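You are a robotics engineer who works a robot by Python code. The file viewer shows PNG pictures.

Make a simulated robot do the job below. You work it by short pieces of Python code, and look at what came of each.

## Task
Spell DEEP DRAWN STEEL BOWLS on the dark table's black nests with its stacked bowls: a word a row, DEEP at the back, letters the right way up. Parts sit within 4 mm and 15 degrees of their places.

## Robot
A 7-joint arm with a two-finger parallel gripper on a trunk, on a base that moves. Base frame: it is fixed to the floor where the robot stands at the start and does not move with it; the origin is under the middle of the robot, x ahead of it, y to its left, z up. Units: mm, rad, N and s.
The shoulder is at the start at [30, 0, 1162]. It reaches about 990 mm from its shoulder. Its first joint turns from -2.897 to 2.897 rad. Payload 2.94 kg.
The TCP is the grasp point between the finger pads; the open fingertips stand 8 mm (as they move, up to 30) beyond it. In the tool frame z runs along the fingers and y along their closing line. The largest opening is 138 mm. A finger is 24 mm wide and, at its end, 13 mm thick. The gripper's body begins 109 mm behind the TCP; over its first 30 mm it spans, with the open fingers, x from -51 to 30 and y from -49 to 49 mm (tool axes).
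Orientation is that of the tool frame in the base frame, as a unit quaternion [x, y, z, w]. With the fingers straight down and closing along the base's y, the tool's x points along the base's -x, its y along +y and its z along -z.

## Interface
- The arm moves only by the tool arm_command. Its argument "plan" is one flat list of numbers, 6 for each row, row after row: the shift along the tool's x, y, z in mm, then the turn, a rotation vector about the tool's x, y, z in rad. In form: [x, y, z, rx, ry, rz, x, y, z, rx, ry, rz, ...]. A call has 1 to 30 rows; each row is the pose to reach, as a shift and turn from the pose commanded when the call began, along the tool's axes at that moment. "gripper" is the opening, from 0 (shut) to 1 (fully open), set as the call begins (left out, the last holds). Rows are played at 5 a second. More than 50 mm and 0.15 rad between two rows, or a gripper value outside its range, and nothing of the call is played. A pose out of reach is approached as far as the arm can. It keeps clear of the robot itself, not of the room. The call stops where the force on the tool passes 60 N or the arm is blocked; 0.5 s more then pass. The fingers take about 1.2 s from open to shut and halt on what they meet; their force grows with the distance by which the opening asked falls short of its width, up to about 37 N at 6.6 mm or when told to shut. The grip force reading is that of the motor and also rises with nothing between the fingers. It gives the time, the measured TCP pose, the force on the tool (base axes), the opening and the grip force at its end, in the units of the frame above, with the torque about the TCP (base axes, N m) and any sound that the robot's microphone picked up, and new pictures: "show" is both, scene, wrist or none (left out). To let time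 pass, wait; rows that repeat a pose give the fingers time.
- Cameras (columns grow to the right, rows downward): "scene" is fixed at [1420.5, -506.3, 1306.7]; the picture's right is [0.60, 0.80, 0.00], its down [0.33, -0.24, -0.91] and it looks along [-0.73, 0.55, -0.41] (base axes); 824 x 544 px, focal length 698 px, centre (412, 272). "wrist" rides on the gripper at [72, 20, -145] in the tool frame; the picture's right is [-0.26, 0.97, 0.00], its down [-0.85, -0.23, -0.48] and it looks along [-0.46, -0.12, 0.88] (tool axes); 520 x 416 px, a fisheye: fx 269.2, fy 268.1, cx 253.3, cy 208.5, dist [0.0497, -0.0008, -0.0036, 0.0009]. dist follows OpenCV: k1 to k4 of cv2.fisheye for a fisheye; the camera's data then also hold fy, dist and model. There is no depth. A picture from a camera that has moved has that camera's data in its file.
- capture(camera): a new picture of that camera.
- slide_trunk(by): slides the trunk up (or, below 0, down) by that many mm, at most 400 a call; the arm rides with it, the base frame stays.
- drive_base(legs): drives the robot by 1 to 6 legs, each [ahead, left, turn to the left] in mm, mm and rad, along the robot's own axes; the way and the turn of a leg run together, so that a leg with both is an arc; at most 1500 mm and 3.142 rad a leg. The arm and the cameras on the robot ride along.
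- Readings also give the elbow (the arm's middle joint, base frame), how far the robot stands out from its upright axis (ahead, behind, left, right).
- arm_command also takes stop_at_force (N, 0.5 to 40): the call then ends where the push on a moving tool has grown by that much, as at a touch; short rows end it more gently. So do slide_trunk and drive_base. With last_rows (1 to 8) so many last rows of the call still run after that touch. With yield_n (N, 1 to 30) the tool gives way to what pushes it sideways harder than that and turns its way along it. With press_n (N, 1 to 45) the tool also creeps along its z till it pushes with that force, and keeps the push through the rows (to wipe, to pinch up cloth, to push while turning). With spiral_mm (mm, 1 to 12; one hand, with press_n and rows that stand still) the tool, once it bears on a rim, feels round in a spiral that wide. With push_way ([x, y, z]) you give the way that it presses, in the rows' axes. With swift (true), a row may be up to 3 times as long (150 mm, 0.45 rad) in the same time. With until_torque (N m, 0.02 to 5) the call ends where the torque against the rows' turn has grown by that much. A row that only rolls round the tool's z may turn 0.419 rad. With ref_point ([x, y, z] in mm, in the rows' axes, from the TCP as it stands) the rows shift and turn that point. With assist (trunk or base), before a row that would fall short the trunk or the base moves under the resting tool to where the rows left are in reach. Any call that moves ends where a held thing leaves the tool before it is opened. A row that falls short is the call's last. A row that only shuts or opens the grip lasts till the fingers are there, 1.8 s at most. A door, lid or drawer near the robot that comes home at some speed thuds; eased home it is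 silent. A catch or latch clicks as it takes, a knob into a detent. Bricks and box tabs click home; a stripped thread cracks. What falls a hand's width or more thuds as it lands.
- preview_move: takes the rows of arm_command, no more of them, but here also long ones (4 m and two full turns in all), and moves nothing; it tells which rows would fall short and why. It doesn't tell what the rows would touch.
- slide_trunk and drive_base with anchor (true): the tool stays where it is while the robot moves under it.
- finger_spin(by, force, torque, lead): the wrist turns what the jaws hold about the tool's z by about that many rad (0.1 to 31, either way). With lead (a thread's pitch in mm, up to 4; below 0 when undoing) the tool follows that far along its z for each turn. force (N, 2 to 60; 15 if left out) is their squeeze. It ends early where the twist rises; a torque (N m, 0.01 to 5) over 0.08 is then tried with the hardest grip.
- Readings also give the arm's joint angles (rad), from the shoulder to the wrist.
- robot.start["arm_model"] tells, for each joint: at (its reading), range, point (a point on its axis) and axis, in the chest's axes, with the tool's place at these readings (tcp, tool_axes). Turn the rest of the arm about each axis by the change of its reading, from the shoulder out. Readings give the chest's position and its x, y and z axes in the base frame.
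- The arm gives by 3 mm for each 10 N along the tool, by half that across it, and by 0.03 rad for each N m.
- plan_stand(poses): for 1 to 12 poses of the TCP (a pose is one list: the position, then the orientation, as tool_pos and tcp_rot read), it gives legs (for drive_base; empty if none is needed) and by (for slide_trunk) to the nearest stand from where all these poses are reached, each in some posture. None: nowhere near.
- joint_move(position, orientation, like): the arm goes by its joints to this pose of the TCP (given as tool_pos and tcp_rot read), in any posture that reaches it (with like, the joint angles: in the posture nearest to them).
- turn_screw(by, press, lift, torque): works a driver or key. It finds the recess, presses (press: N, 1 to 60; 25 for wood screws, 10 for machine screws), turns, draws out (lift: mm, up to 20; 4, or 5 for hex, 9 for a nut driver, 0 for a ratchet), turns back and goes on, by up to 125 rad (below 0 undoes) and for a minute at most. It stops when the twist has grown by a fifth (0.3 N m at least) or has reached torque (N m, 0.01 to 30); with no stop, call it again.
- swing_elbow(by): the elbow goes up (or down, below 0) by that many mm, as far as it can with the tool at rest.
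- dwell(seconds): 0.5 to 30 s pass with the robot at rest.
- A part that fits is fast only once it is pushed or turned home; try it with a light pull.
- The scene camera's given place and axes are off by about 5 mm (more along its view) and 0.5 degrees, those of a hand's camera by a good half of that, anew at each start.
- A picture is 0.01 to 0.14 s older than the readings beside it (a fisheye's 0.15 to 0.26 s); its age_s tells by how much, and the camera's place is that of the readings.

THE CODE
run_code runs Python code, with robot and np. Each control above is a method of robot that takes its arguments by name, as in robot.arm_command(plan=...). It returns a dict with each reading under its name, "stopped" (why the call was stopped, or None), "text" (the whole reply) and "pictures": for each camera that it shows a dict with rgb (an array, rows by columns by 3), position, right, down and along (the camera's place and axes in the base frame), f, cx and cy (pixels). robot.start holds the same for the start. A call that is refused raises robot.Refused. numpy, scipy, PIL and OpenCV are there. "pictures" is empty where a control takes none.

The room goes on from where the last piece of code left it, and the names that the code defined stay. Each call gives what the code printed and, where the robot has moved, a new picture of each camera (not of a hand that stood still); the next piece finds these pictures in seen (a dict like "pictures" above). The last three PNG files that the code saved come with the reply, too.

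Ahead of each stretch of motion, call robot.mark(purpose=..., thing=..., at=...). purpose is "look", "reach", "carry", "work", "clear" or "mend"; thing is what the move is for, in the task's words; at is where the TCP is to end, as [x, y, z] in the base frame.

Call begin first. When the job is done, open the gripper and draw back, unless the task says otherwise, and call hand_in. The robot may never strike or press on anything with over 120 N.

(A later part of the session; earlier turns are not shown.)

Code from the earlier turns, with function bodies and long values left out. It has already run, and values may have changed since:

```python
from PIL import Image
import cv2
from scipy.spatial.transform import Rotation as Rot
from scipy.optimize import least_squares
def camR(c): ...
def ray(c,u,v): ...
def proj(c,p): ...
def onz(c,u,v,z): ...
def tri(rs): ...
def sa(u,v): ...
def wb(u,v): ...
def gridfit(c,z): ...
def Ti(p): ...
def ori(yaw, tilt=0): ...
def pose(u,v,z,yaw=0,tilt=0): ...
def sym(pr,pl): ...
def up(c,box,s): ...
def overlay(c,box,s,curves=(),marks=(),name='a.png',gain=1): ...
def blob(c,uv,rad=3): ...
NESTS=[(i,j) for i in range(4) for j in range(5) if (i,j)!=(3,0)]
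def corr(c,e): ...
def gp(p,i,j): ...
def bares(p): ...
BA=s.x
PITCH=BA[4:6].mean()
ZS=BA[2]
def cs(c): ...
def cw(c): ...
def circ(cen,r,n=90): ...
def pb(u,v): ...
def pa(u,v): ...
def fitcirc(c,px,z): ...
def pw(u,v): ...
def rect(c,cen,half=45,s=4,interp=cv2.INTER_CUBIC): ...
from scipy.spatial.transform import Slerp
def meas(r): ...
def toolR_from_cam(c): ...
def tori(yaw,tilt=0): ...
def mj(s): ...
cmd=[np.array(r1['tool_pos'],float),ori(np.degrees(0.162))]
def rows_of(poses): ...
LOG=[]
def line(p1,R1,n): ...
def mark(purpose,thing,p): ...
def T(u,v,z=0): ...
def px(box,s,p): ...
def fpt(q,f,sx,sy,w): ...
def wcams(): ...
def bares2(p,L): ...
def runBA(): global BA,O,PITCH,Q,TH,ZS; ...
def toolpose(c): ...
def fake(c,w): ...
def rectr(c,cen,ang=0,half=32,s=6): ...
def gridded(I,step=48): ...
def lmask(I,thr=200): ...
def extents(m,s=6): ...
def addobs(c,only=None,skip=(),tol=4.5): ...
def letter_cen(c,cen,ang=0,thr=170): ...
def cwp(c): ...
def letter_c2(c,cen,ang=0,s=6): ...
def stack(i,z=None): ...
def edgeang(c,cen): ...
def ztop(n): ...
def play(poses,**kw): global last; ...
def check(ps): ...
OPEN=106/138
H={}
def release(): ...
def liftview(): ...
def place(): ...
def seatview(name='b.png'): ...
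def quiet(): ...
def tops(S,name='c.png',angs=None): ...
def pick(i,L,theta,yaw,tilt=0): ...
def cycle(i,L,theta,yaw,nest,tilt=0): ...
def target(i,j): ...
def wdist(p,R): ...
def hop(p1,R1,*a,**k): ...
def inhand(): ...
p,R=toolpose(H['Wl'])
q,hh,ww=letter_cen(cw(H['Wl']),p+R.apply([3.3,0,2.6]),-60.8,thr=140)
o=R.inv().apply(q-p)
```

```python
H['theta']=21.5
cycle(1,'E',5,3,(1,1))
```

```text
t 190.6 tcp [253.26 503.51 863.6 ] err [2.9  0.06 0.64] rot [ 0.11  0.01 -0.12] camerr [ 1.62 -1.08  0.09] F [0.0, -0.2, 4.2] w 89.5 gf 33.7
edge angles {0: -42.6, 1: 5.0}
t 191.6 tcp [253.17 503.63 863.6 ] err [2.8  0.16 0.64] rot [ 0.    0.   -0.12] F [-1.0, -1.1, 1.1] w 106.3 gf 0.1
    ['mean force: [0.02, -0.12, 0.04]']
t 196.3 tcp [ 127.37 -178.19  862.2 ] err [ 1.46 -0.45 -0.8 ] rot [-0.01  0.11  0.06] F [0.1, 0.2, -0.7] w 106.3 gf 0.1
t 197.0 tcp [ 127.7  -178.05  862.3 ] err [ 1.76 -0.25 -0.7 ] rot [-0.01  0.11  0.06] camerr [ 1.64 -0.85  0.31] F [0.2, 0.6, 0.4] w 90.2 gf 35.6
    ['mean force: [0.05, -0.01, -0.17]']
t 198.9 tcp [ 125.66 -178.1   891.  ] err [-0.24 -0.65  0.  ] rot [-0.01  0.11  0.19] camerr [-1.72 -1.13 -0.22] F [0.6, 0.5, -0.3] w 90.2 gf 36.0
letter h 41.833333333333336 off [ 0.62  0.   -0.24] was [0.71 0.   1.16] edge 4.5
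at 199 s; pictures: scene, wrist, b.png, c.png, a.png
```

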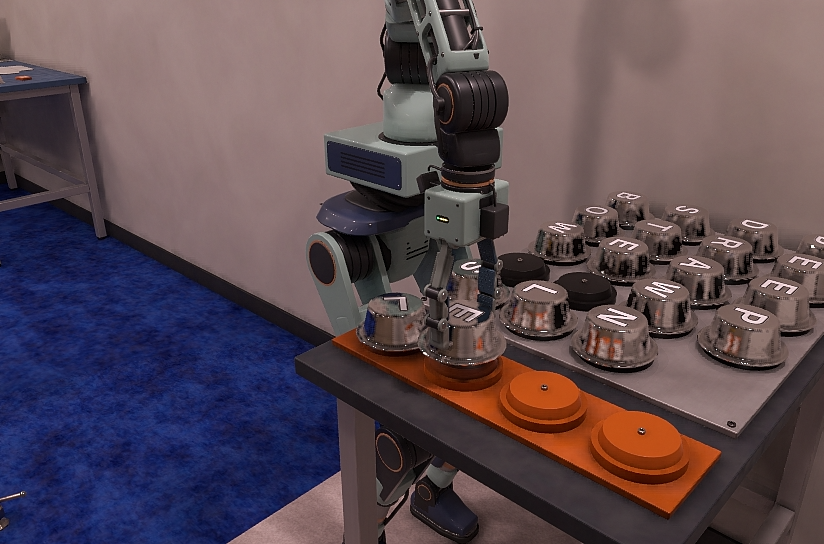

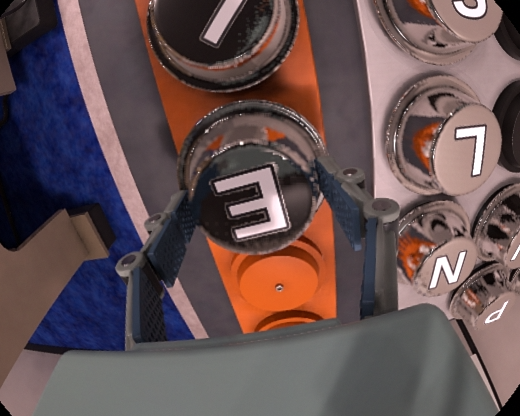

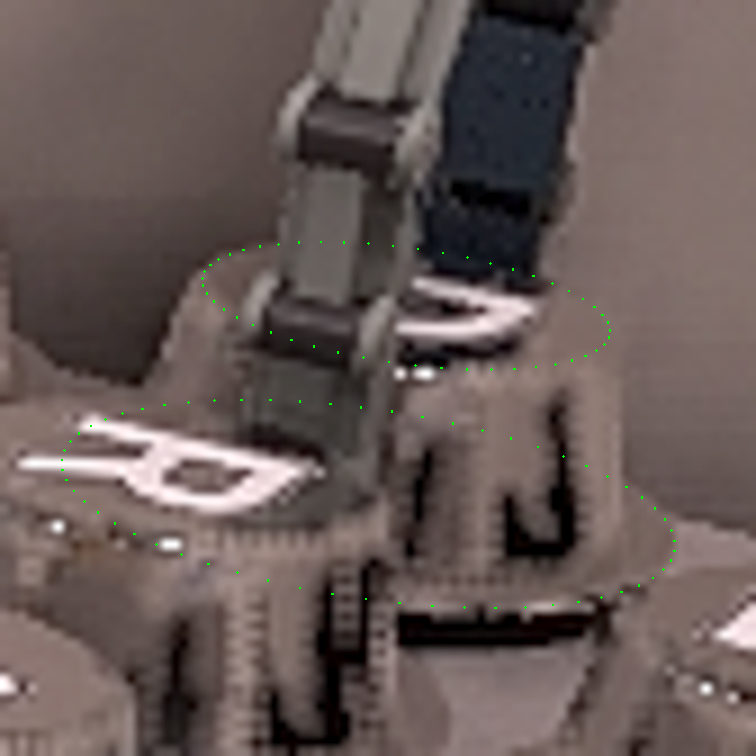

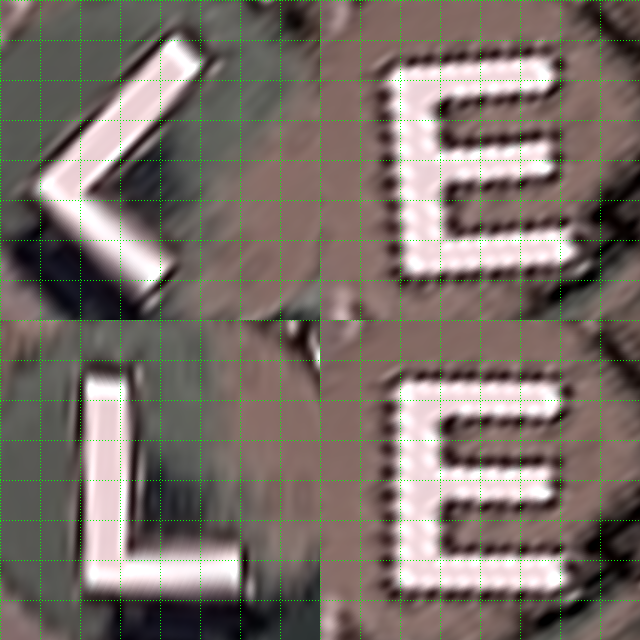

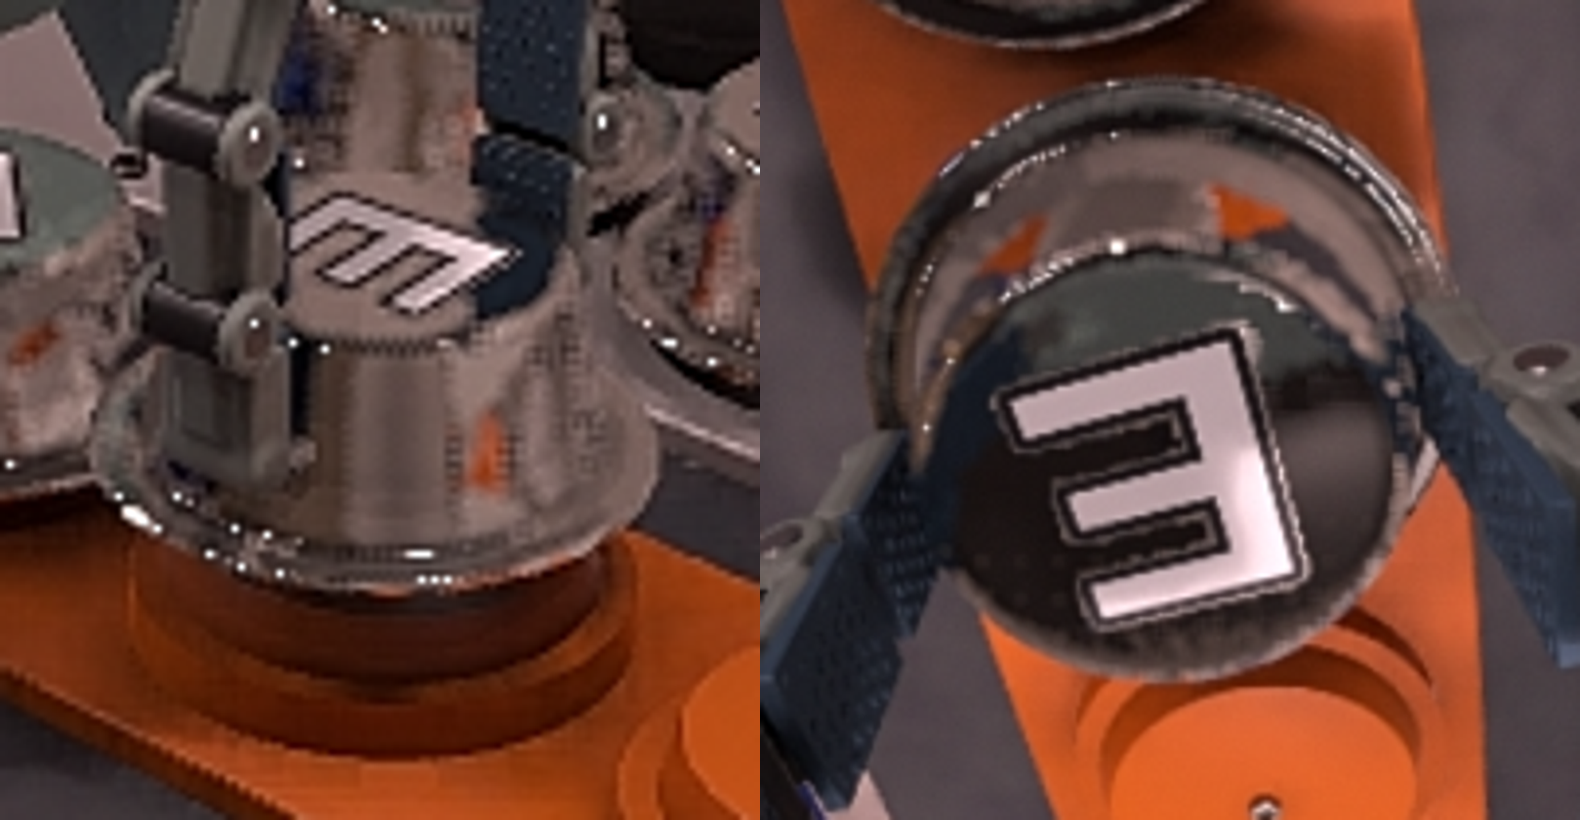

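```python
print('wrist distance',wdist(T(4.8,PITCH,863),tori(8.6,-11)))
cycle(0,'L',-42.6,-34,(0,1),tilt=-11)
```

```text
wrist distance 292.78338059766486
t 202.0 tcp [126.79 125.94 862.3 ] err [ 0.17 -0.01  0.34] rot [-0.02  0.23  0.12] camerr [-0.02 -0.65  0.13] F [-0.8, 0.2, 1.1] w 90.2 gf 36.0
edge angles {0: -42.6}
t 202.5 tcp [126.79 125.94 862.2 ] err [ 0.17 -0.01  0.24] rot [ 0.1   0.24 -0.23] F [0.6, -0.2, 0.2] w 106.2 gf 0.1
    ['mean force: [0.27, -0.01, 0.09]']
t 205.6 tcp [   2.85 -179.69  862.9 ] err [-1.43  0.4   0.39] rot [ 0.03  0.15 -0.04] F [0.0, -0.3, -0.4] w 106.2 gf 0.1
t 206.3 tcp [   2.95 -179.7   863.2 ] err [-1.33  0.4   0.69] rot [ 0.03  0.15 -0.04] camerr [-2.91 -0.27  0.64] F [0.3, -0.2, 0.9] w 89.8 gf 36.5
    ['mean force: [0.14, 0.28, 0.2]']
t 208.2 tcp [   5.2  -179.59  890.8 ] err [0.87 0.9  0.29] rot [ 0.03  0.15 -0.04] camerr [-1.41 -0.63  0.31] F [0.1, -0.1, -0.8] w 89.8 gf 35.9
letter h 42.166666666666664 off [2.08 0.   1.59] was [3.55 0.   1.54] edge -42.4
at 208 s; pictures: scene, wrist, b.png, c.png, a.png
```

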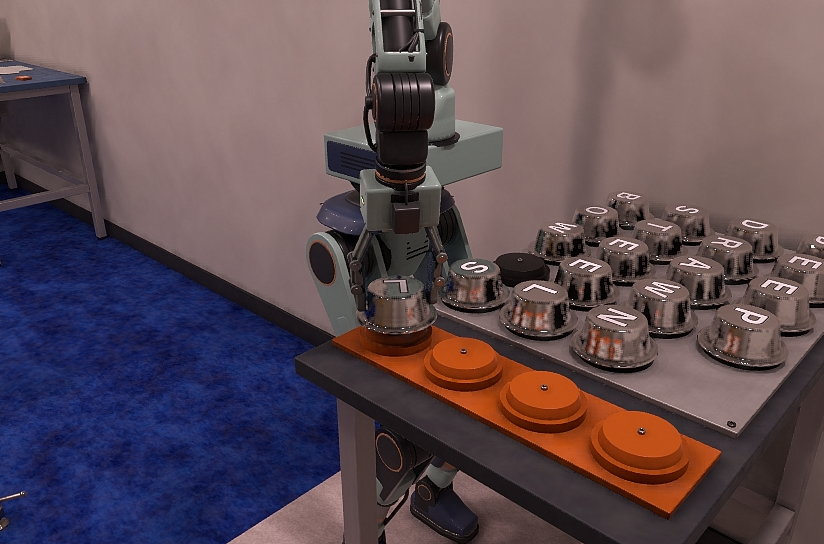

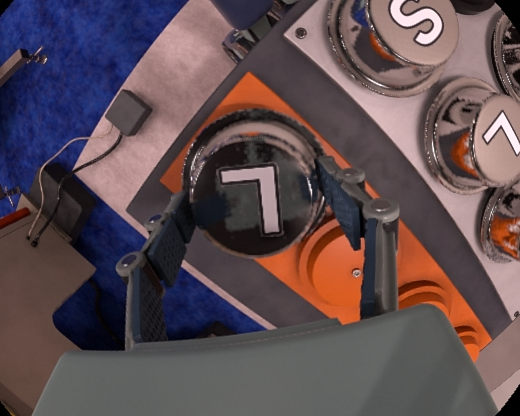

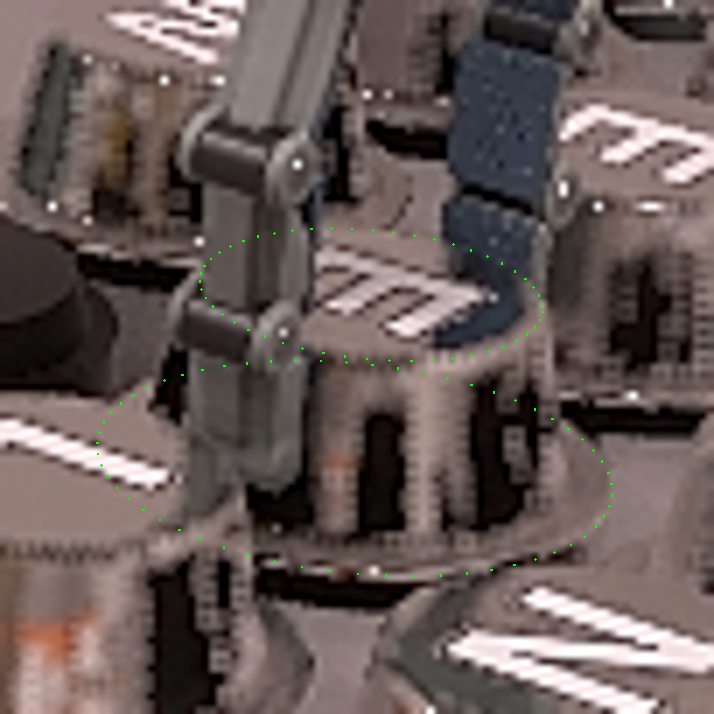

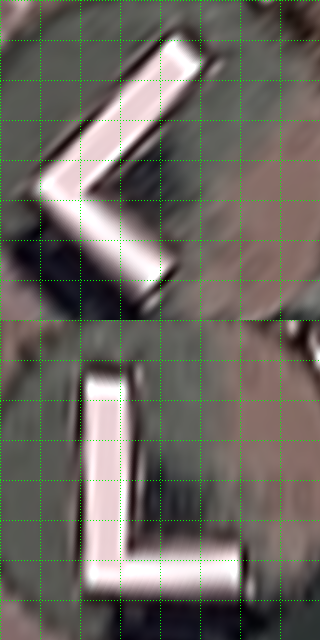

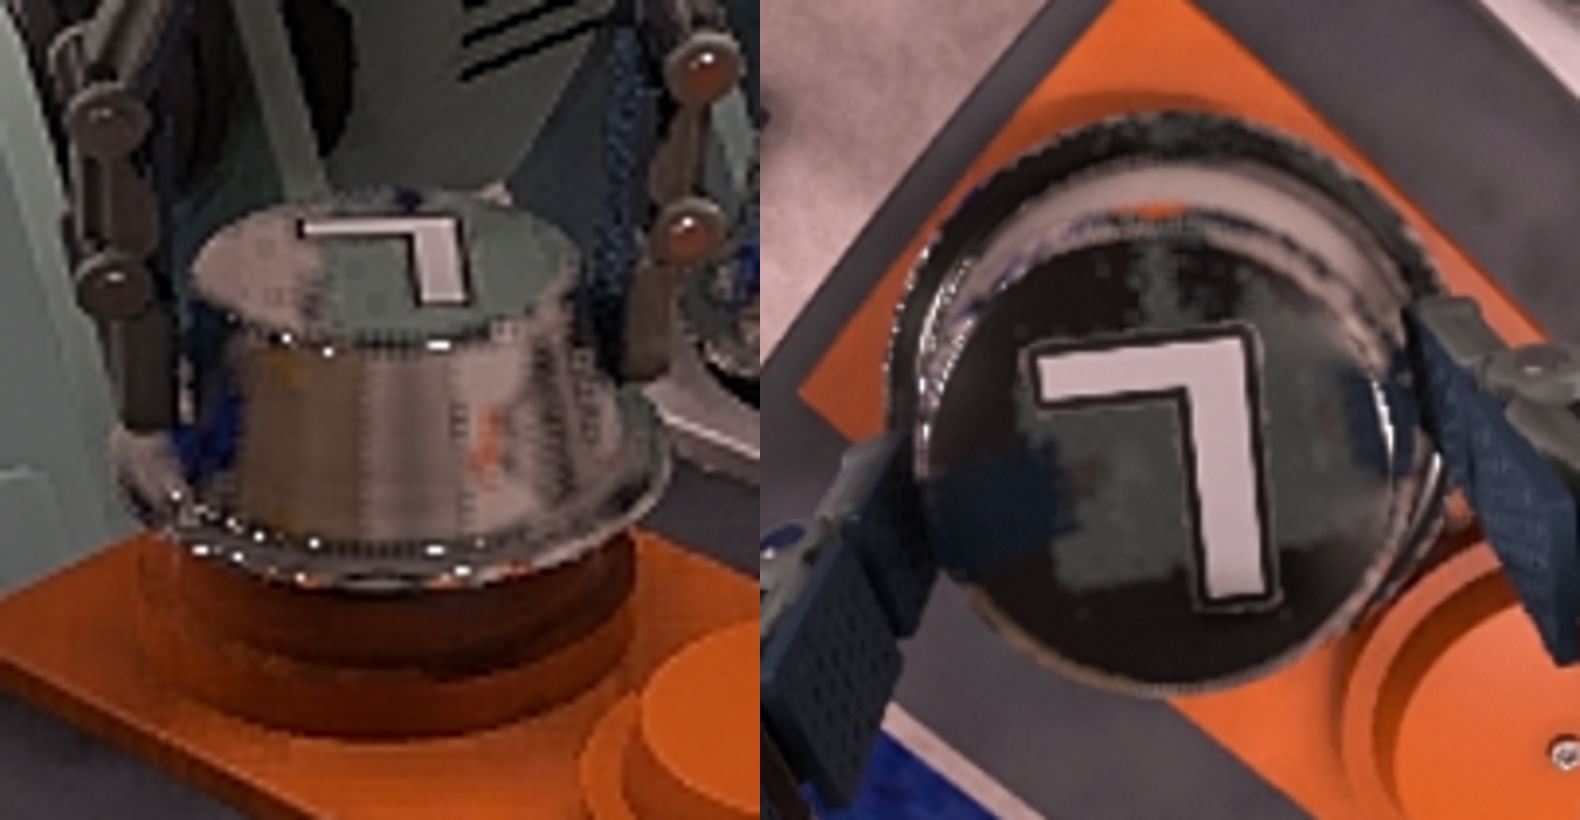

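```python
H['off'][0]=2.4;H['off'][2]=1.0
S_before=H['Sl']
ok=place();print(ok);seatview()
```

```text
t 211.1 tcp [  3.18 126.12 862.5 ] err [ 0.7  -0.15 -0.22] rot [-0.15  0.37 -0.23] camerr [0.55 0.05 0.84] F [0.5, -0.3, 5.5] w 89.8 gf 35.6
True
at 211 s; pictures: scene, wrist, b.png
```

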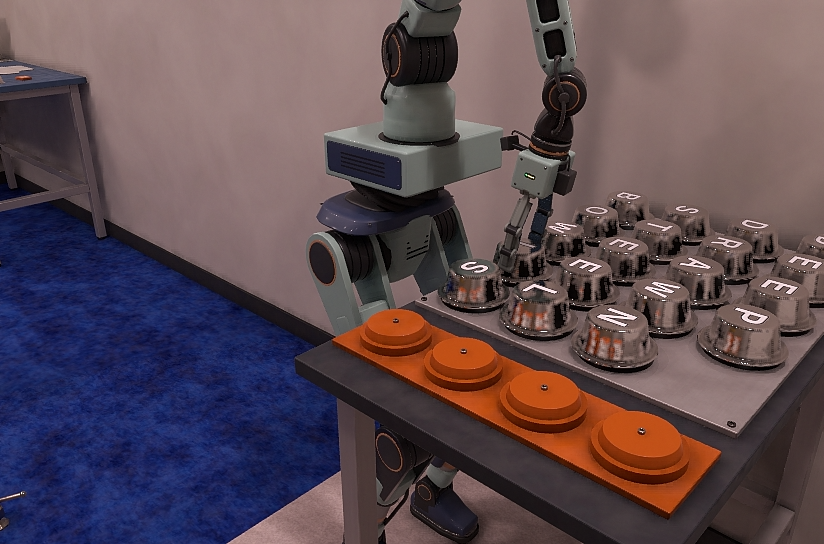

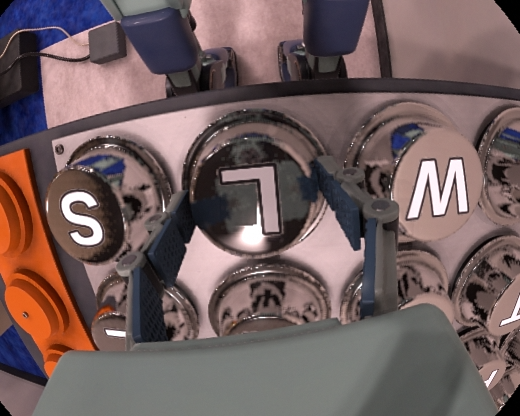

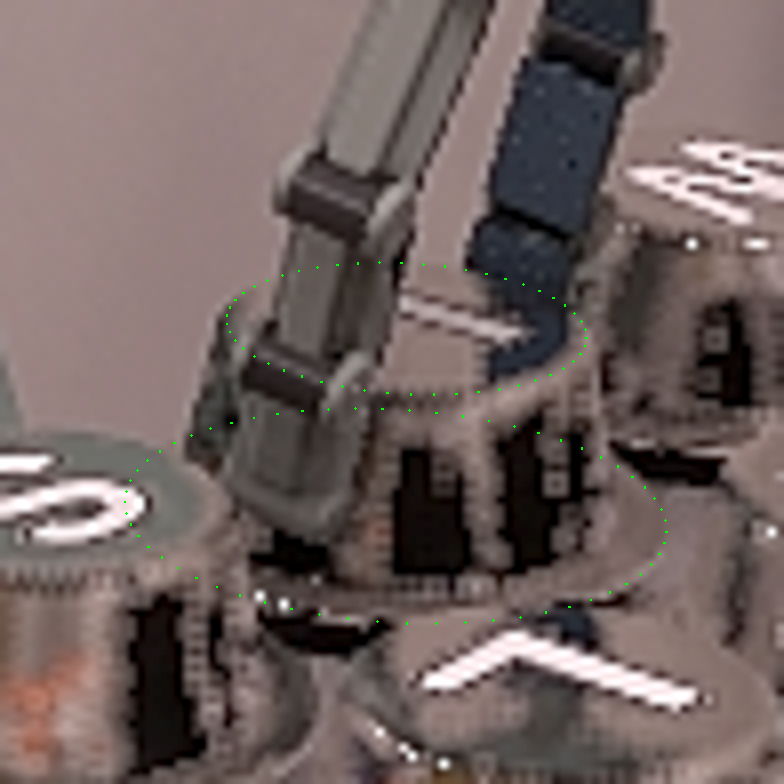

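```python
pt=T(130,215,1130);Rt=tori(12)
mark('clear','bowl L',pt)
play([tuple(cmd)],gripper=OPEN)
p0,Ra=cmd;sl=Slerp([0,1],Rot.concatenate([Ra,Rt]));n=11;ps=[]
for k in range(1,n+1):
    s_=mj(k/n);f=mj((s_-0.12)/0.88)
    ps.append((np.r_[(p0+(pt-p0)*f)[:2],p0[2]+(pt[2]-p0[2])*s_],sl(float(f))))
check(ps)
r=play(ps,show='both')
WF=r['pictures']['wrist'];SF=r['pictures']['scene']
WORDS=['BOWLS','STEEL','DRAWN','DEEP']
def board(c,z=862):
    rowsI=[]
    for i in (3,2,1,0):
        rowsI.append(np.hstack([gridded(rectr(c,T(PITCH*i,PITCH*j,z),0,half=44,s=3),66) for j in (4,3,2,1,0)]))
    return Image.fromarray(np.vstack(rowsI))
board(cs(SF)).save('a.png');board(cw(WF)).save('b.png');up(SF,(420,170,824,400),4).save('c.png')
```

```text
t 212.3 tcp [  3.3 126.2 862.5] err [ 0.8  -0.05 -0.22] rot [-0.04  0.39 -0.24] F [0.4, -0.4, 0.9] w 105.5 gf 0.0
    ['mean force: [0.11, -0.02, 0.16]']
Traceback (most recent call last):
  File "code50", line 10, in <module>
    r=play(ps,show='both')
  File "code25", line 6, in play
    r=robot.arm_command(plan=rows_of(poses),**kw); last=r; LOG.append(r)
Refused: row 6 steps farther than a row can; nothing moved
at 212 s; pictures: scene, wrist
```

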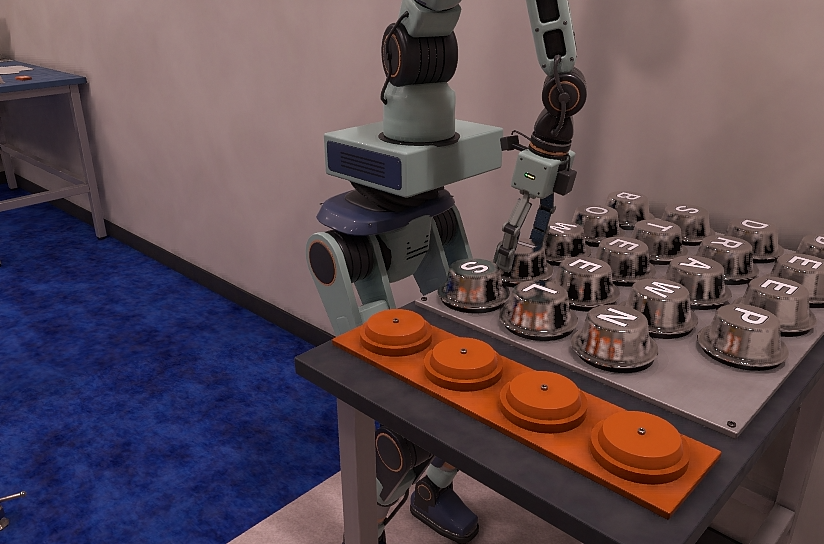

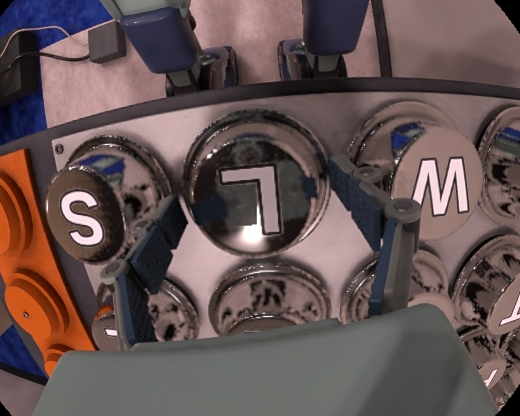

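```python
n=13;ps=[]
for k in range(1,n+1):
    s_=mj(k/n);f=mj((s_-0.12)/0.88)
    ps.append((np.r_[(p0+(pt-p0)*f)[:2],p0[2]+(pt[2]-p0[2])*s_],sl(float(f))))
check(ps)
r=play(ps,show='both')
WF=r['pictures']['wrist'];SF=r['pictures']['scene']
WORDS=['BOWLS','STEEL','DRAWN','DEEP']
def board(c,z=862):
    rowsI=[]
    for i in (3,2,1,0):
        rowsI.append(np.hstack([gridded(rectr(c,T(PITCH*i,PITCH*j,z),0,half=44,s=3),66) for j in (4,3,2,1,0)]))
    return Image.fromarray(np.vstack(rowsI))
board(cs(SF)).save('a.png');board(cw(WF)).save('b.png');up(SF,(420,170,824,400),4).save('c.png')
```

```text
t 215.2 tcp [ 131.95  214.17 1131.4 ] err [ 2.07 -0.48  1.4 ] rot [ 0.14  0.49 -0.23] camerr [ 0.6  -1.07  0.04] F [-0.8, 0.8, -0.2] w 105.5 gf 0.0
at 215 s; pictures: scene, wrist, a.png, b.png, c.png
```

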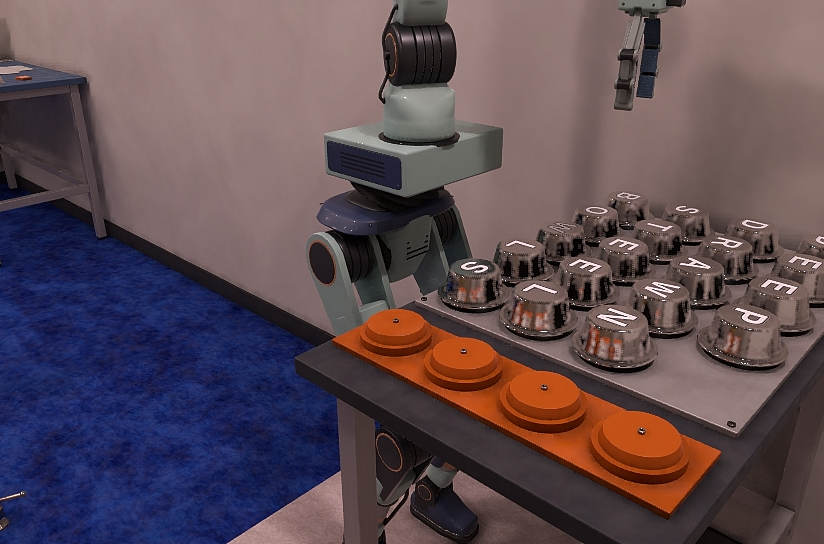

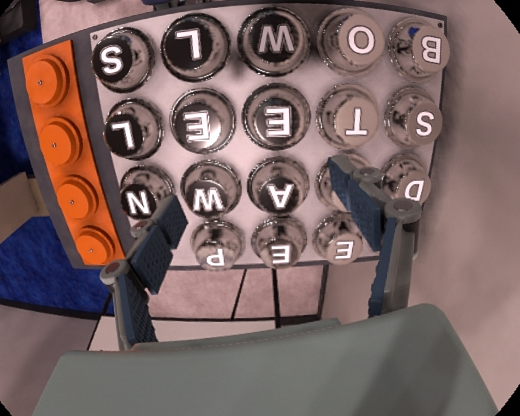

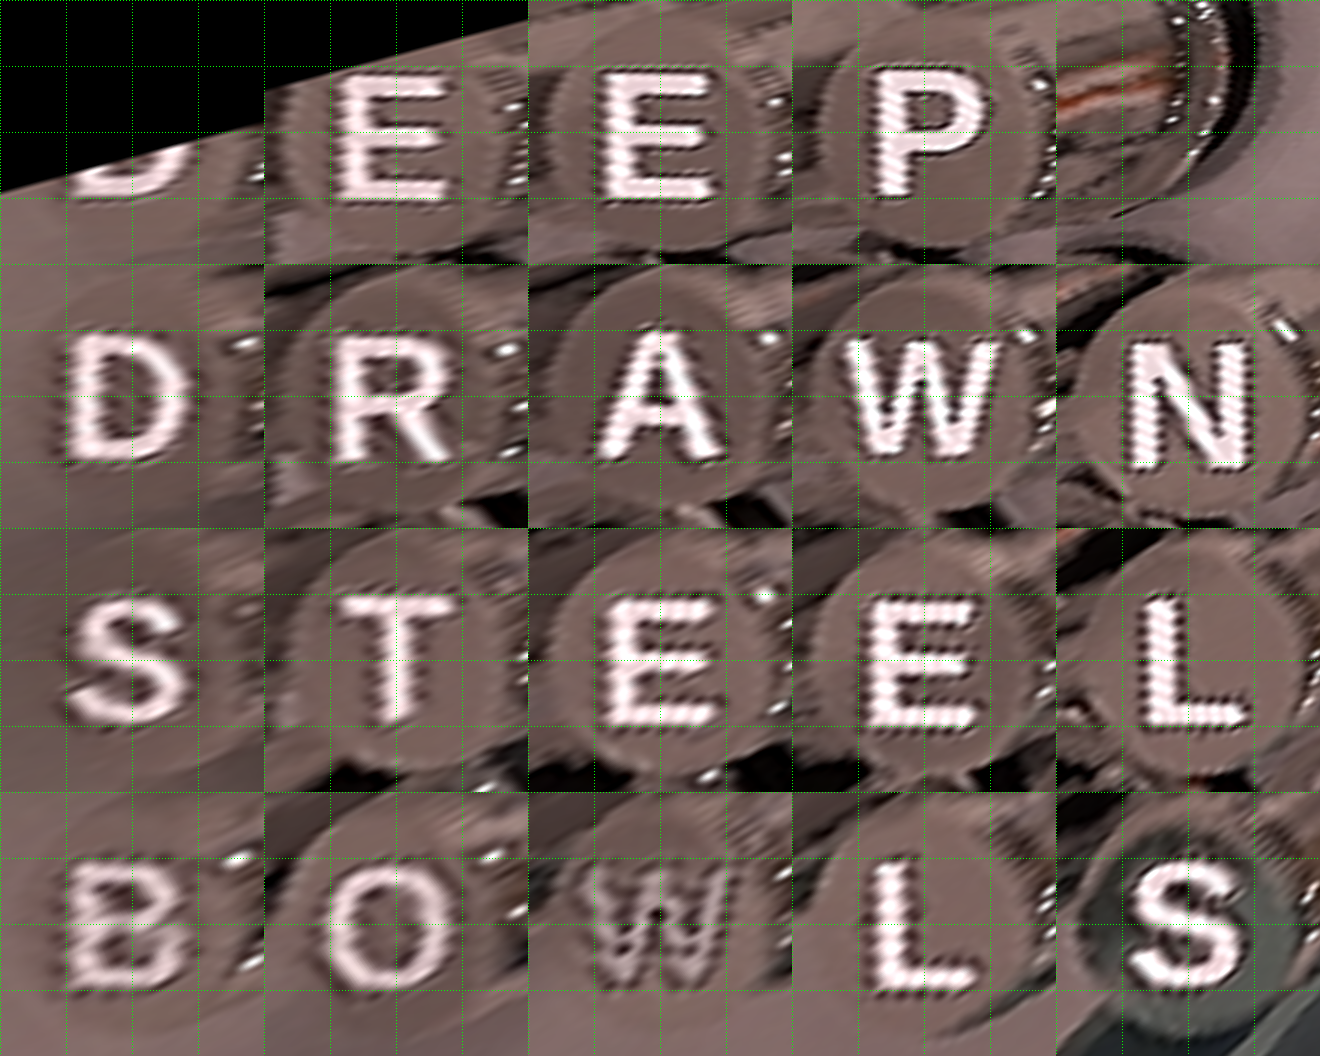

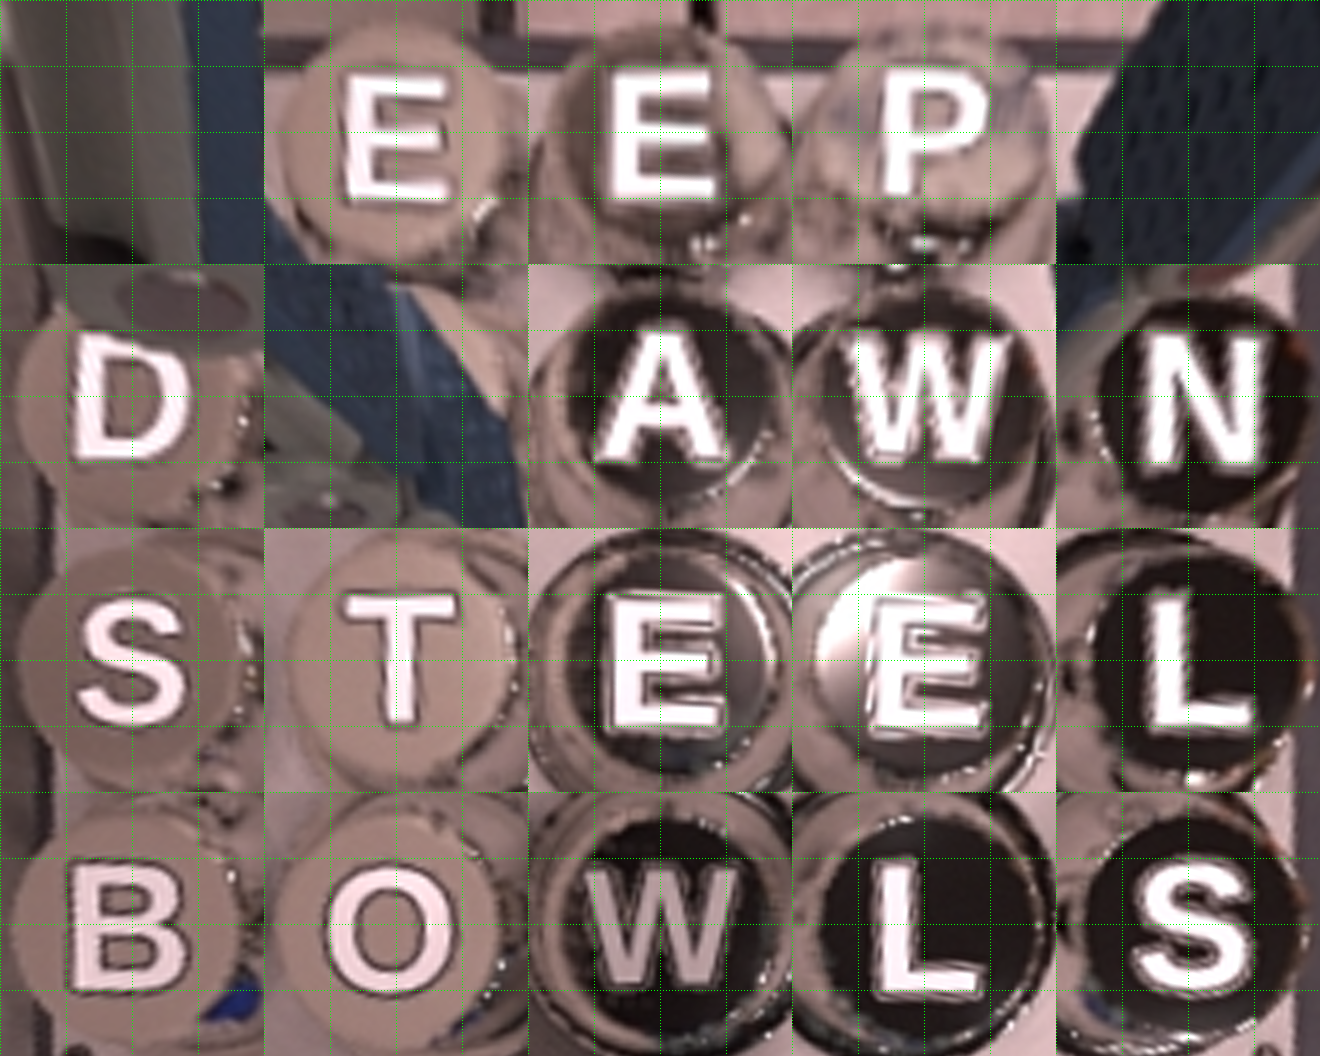

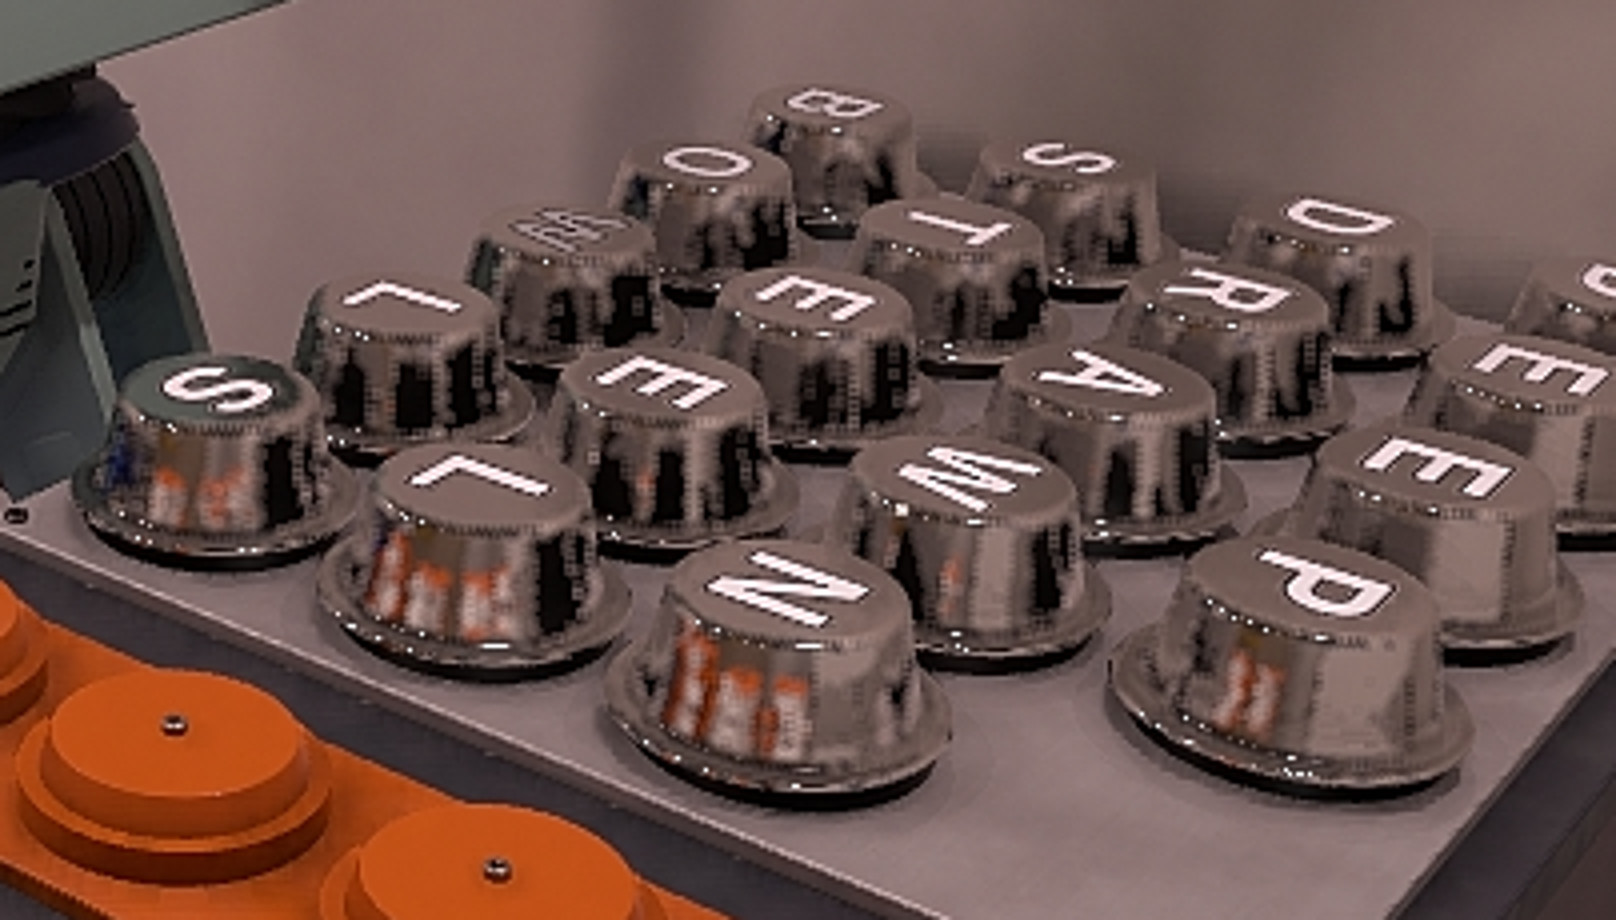

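```python
c=cs(SF)
OS=[]
for i,g in enumerate([(396,321),(463.5,351.5),(544,387),(641.5,431.5)]):
    print('orange screw',Ti(onz(c,*g,ZS)))
def cen_of(c,cen,s=6):
    I=rectr(c,cen,0,half=29).min(2).astype(float);hi=np.percentile(I,92);lo=np.percentile(I,40)
    m=cv2.morphologyEx((I>lo+(hi-lo)*.55).astype(np.uint8),cv2.MORPH_OPEN,np.ones((11,11),np.uint8))
    n,lab,st,ce=cv2.connectedComponentsWithStats(m);k=1+np.argmax(st[1:,4])
    u=-(st[k,1]+st[k,3]/2-174)/s;v=-(st[k,0]+st[k,2]/2-174)/s
    return T(*(Ti(cen)+[u,v,0])),st[k,3]/s,st[k,2]/s
res={}
for i in range(4):
    for j in range(5):
        if (i,j)==(3,0): continue
        L=WORDS[i][4-j];cen=T(PITCH*i,PITCH*j,862)
        a,ha,wa=cen_of(c,cen);b,hb,wb_=cen_of(cw(WF),cen)
        oa=c['position'];ob=cw(WF)['position']
        p,e=tri([(oa,(a-oa)/np.linalg.norm(a-oa)),(ob,(b-ob)/np.linalg.norm(b-ob))])
        print(L,(i,j),'scene',(Ti(a)-Ti(cen))[:2],round(ha,1),round(wa,1),'wrist',(Ti(b)-Ti(cen))[:2],round(hb,1),round(wb_,1),'tri',Ti(p)-Ti(cen),round(e[0],1),'ang',edgeang(c,cen))
A=overlay(c,(560,295,680,385),8,[circ(T(2*PITCH,0,862),38,60),circ(T(2*PITCH,0,819),58,80)],gain=1.3,name=None)
B=overlay(c,(682,295,802,385),8,[circ(T(3*PITCH,PITCH,862),38,60),circ(T(3*PITCH,PITCH,819),58,80)],gain=1.3,name=None)
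Image.fromarray(np.hstack([np.asarray(A),np.asarray(B)])).save('a.png')
```

```text
orange screw [   4.51 -180.89  836.68]
orange screw [ 129.25 -181.03  836.68]
orange screw [ 253.39 -179.57  836.68]
orange screw [ 379.59 -180.6   836.68]
S (0, 0) scene [0. 1.] 41.0 34.7 wrist [-0.83 -1.75] 42.3 35.2 tri [ 0.13 -0.61  0.99] 1.0 ang -11.5
L (0, 1) scene [-0.67 -0.33] 41.3 31.7 wrist [-1.5 -1.5] 42.7 32.0 tri [-0.89 -1.09  0.36] 0.6 ang 1.0
W (0, 2) scene [4.5  0.67] 26.3 21.3 wrist [-0.75 -0.17] 37.5 50.0 tri [ 1.39  1.06 -0.47] 2.5 ang -37.1
O (0, 3) scene [-1.08  2.83] 40.2 40.0 wrist [-1.92  2.08] 40.5 39.5 tri [-1.44  2.35  0.04] 0.5 ang 34.3
B (0, 4) scene [-0.25  1.67] 40.5 36.3 wrist [-1.25  0.92] 40.8 35.8 tri [-0.77  1.39 -0.14] 0.6 ang 9.7
L (1, 0) scene [-0.75 -2.42] 41.2 31.5 wrist [-1.08 -4.5 ] 42.8 33.0 tri [-0.64 -3.79  0.66] 0.6 ang 1.1
E (1, 1) scene [-1.5  0.5] 41.7 33.7 wrist [3.25 5.42] 51.5 47.2 tri [ 0.48  3.71 -0.59] 3.3 ang -0.2
E (1, 2) scene [-0.83 -0.33] 41.3 33.7 wrist [-0.08 -2.17] 43.8 34.7 tri [-0.1  -2.16  0.72] 0.1 ang 1.8
T (1, 3) scene [ 0.5  -0.58] 41.3 35.8 wrist [ 0.5  -1.67] 41.0 35.0 tri [ 0.68 -1.62  0.26] 0.3 ang 2.5
S (1, 4) scene [-0.5   1.25] 40.7 36.5 wrist [-0.67  0.  ] 41.0 34.0 tri [-0.4   0.14  0.17] 0.3 ang -18.8
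N (2, 0) scene [-3.25 -0.17] 40.8 36.3 wrist [-1.17 -5.25] 43.3 37.2 tri [-1.79 -4.04  1.99] 0.3 ang 8.8
W (2, 1) scene [-0.58  0.67] 37.8 49.0 wrist [-0.92 -0.92] 40.5 51.2 tri [-0.59 -0.63  0.35] 0.5 ang -2.9
A (2, 2) scene [0.42 0.08] 41.8 38.8 wrist [ 0.08 -1.5 ] 42.5 42.7 tri [ 0.44 -1.28  0.28] 0.5 ang -4.3
R (2, 3) scene [-1.08  1.25] 41.2 36.2 wrist [ 14.83 -18.92] 28.3 20.2 tri [  8.08 -23.3   10.21] 1.5 ang 6.0
D (2, 4) scene [-0.08  0.83] 41.2 37.3 wrist [-0.08 -0.17] 40.8 36.7 tri [ 0.03 -0.12  0.17] 0.2 ang -1.2
P (3, 1) scene [-0.33 -2.25] 41.0 34.2 wrist [-0.17 -3.92] 41.3 33.8 tri [-0.2  -3.71  0.48] 0.3 ang 0.3
E (3, 2) scene [-1.42  0.5 ] 41.5 34.0 wrist [-1.17 -1.17] 42.3 34.0 tri [-1.24 -1.09  0.47] 0.3 ang 0.3
E (3, 3) scene [-2.08  0.83] 41.5 33.7 wrist [-2.17 -0.25] 41.3 32.8 tri [-2.04 -0.17  0.19] 0.2 ang 1.3
D (3, 4) scene [-15.25   0.  ] 27.5 58.0 wrist [ 0.   -9.33] 58.0 25.3 tri [ -9.78 -17.25   8.24] 2.9 ang 13.5
at 215 s; pictures: a.png
```

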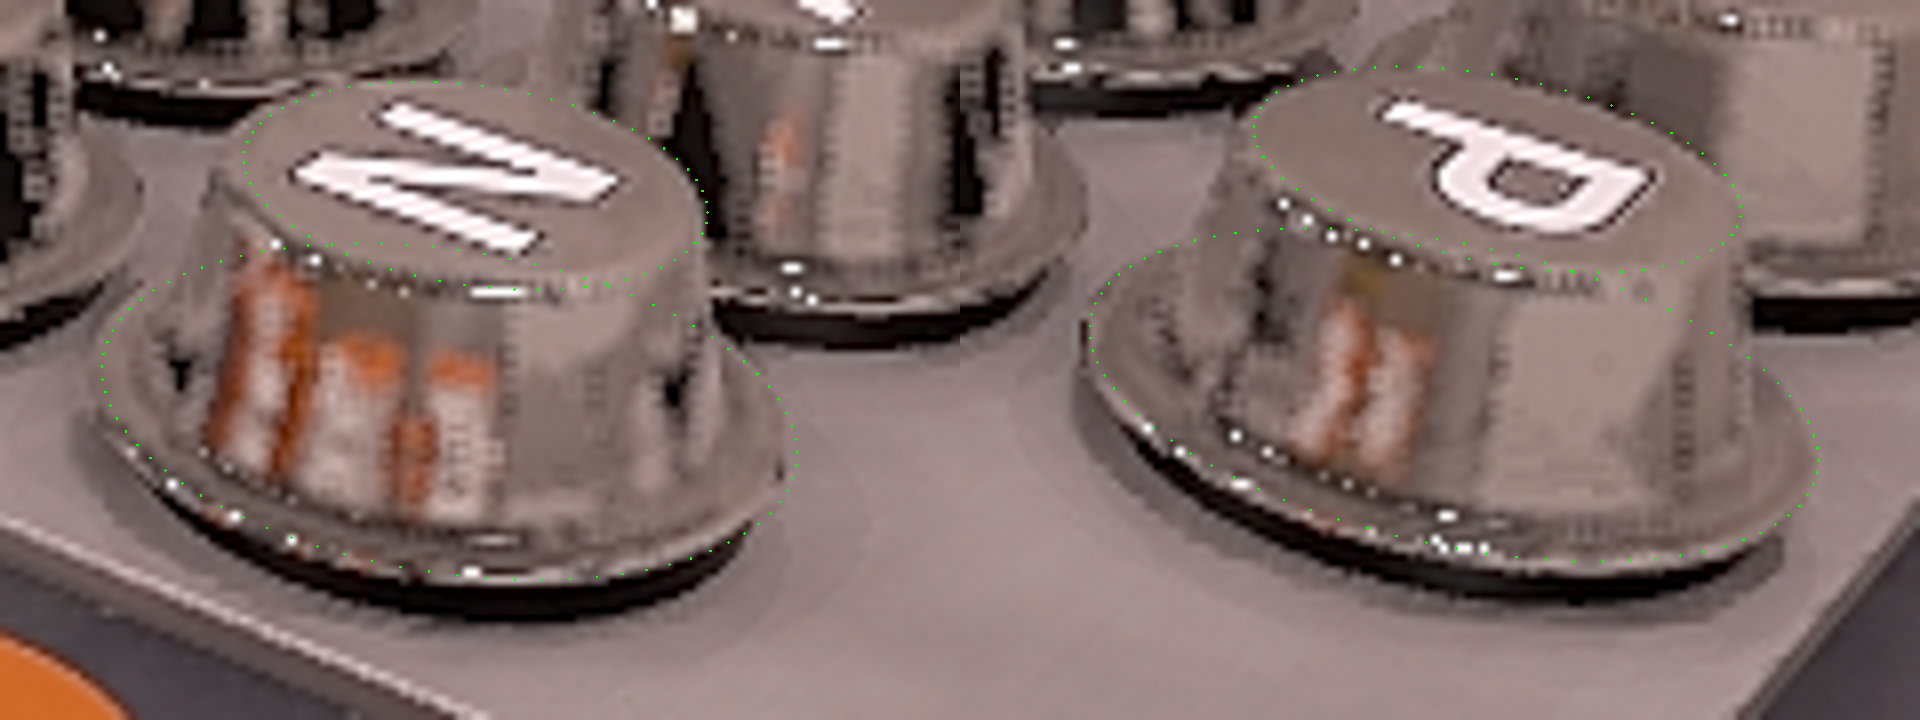

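```python
WL=[(r_['t'],r_['pictures']['wrist'],r_['gripper_width']) for r_ in LOG if 'wrist' in r_['pictures']]
tplace={(0,0):13,(0,3):21.8,(3,3):33.4,(2,3):49.3,(3,1):59.9,(1,0):68.8,(0,4):79.5,(3,2):91.6,(2,1):101.6,(1,4):113,(3,4):125.7,(1,3):137.9,(2,2):148.7,(0,2):159.8,(2,0):169.2,(1,2):179.1,(2,4):190.5,(1,1):201.9,(0,1):211}
def refine(t,W):
    c=cw(W);P3=[];P2=[]
    for k in NESTS:
        if tplace[k]<=t: continue
        g=gp(BA,*k);d=np.linalg.norm(g-c['position']);p=proj(c,g)
        if d>450: continue
        b=blob(W,p,int(np.ceil(4.0*269/d+1.5)))
        if b is not None and np.linalg.norm(b-p)<5 and W['rgb'][int(b[1])-2:int(b[1])+3,int(b[0])-2:int(b[0])+3].mean(2).max()>110: P3.append(g);P2.append(b)
    if len(P3)<2: return None,len(P3),0
    s=least_squares(lambda e:np.r_[((proj(corr(c,e),np.array(P3))-P2)/.25).ravel(),e/np.array([1,1,1,.003,.003,.003])],np.zeros(6),loss='soft_l1')
    return corr(c,s.x),len(P3),np.abs(s.fun[:-6]).max()*.25
RW=[(t,)+refine(t,W) for t,W,w in WL]
def report(k,hexp=(39.5,43.5)):
    cen=T(PITCH*k[0],PITCH*k[1],862);a,_,_=cen_of(cs(SF),cen);oa=cs(SF)['position']
    for t,c,n,e in RW:
        if c is None or t<tplace[k] or np.linalg.norm(cen-c['position'])>330: continue
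        p=proj(c,cen)
        if not(20<p[0]<500 and 20<p[1]<300): continue
        b,hb,wb_=cen_of(c,cen)
        if not(hexp[0]<hb<hexp[1]) or np.linalg.norm(b-cen)>7: continue
        ob=c['position'];q,ee=tri([(oa,(a-oa)/np.linalg.norm(a-oa)),(ob,(b-ob)/np.linalg.norm(b-ob))])
        print(k,t,n,round(e,2),'at862',(Ti(b)-Ti(cen))[:2],round(hb,1),round(wb_,1),'tri',Ti(q)-Ti(cen),round(ee[0],1))
for k in [(0,3),(2,0),(1,0),(0,4),(3,3),(3,4),(3,1),(0,0)]: report(k)
```

```text
(0, 3) 79.6 3 0.12 at862 [-0.5   2.17] 41.3 40.7 tri [-0.69  2.29  0.23] 0.1
(0, 3) 159.9 4 0.11 at862 [-0.75  2.08] 40.8 40.2 tri [-0.74  2.01  0.22] 0.1
(1, 0) 68.9 3 0.12 at862 [-0.33 -2.92] 42.0 31.5 tri [-0.45 -2.84  0.25] 0.0
(1, 0) 179.2 2 0.04 at862 [-0.08 -4.58] 41.5 30.8 tri [-0.27 -3.4   0.55] 0.1
(3, 3) 33.5 5 0.16 at862 [ 0.25 -0.83] 42.2 34.0 tri [-1.02 -0.8   0.97] 0.8
(3, 1) 60.0 2 0.04 at862 [ 0.25 -3.  ] 41.2 34.3 tri [-0.04 -2.95  0.39] 0.1
(0, 0) 13.1 5 1.01 at862 [ 0.67 -0.08] 41.3 34.2 tri [0.56 0.05 0.42] 0.1
(0, 0) 17.9 4 0.57 at862 [-0.25  0.75] 41.2 34.2 tri [-0.25  1.12 -0.2 ] 0.1
(0, 0) 185.9 2 0.12 at862 [0.5  1.08] 41.0 33.8 tri [0.33 0.66 0.28] 0.1
at 215 s; pictures: none, as the robot has not moved
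```

```python
cenN=T(2*PITCH,0,862);Rn=tori(-24)
mark('mend','bowl N',cenN+[0,0,1.5])
ps=line(cenN+[0,0,42],Rn,12);check(ps)
r=play(ps,show='both')
Wn=r['pictures']['wrist'];p,R=toolpose(Wn)
b,hb,wb_=cen_of(cw(Wn),cenN+[0,0,1.6]);print('N',Ti(b)-Ti(cenN),hb,wb_,'tcp',Ti(p)-Ti(cenN))
for k in [(1,0),(2,1),(1,1),(3,1)]:
    cc=T(PITCH*k[0],PITCH*k[1],862);b2,h2,w2=cen_of(cw(Wn),cc);print(k,Ti(b2)-Ti(cc),h2,w2)
up(Wn,(100,20,460,320),3).save('a.png')
```

```text
t 218.1 tcp [254.11  -0.05 904.5 ] err [2.08 0.32 0.5 ] rot [-0.1   0.13 -0.16] camerr [0.62 0.44 0.24] F [0.7, 0.0, 0.0] w 105.5 gf 0.0
N [-0.83 -3.75  1.6 ] 42.333333333333336 35.833333333333336 tcp [ 0.68  0.33 42.24]
(1, 0) [-0.08 -3.75  0.  ] 41.5 31.166666666666668
(2, 1) [ 0.5  -0.33  0.  ] 37.666666666666664 49.666666666666664
Traceback (most recent call last):
  File "code54", line 9, in <module>
    cc=T(PITCH*k[0],PITCH*k[1],862);b2,h2,w2=cen_of(cw(Wn),cc);print(k,Ti(b2)-Ti(cc),h2,w2)
                                             ~~~~~~^^^^^^^^^^^
  File "code52", line 9, in cen_of
    n,lab,st,ce=cv2.connectedComponentsWithStats(m);k=1+np.argmax(st[1:,4])
                                                        ~~~~~~~~~^^^^^^^^^^
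ValueError: attempt to get argmax of an empty sequence
at 218 s; pictures: scene, wrist
```

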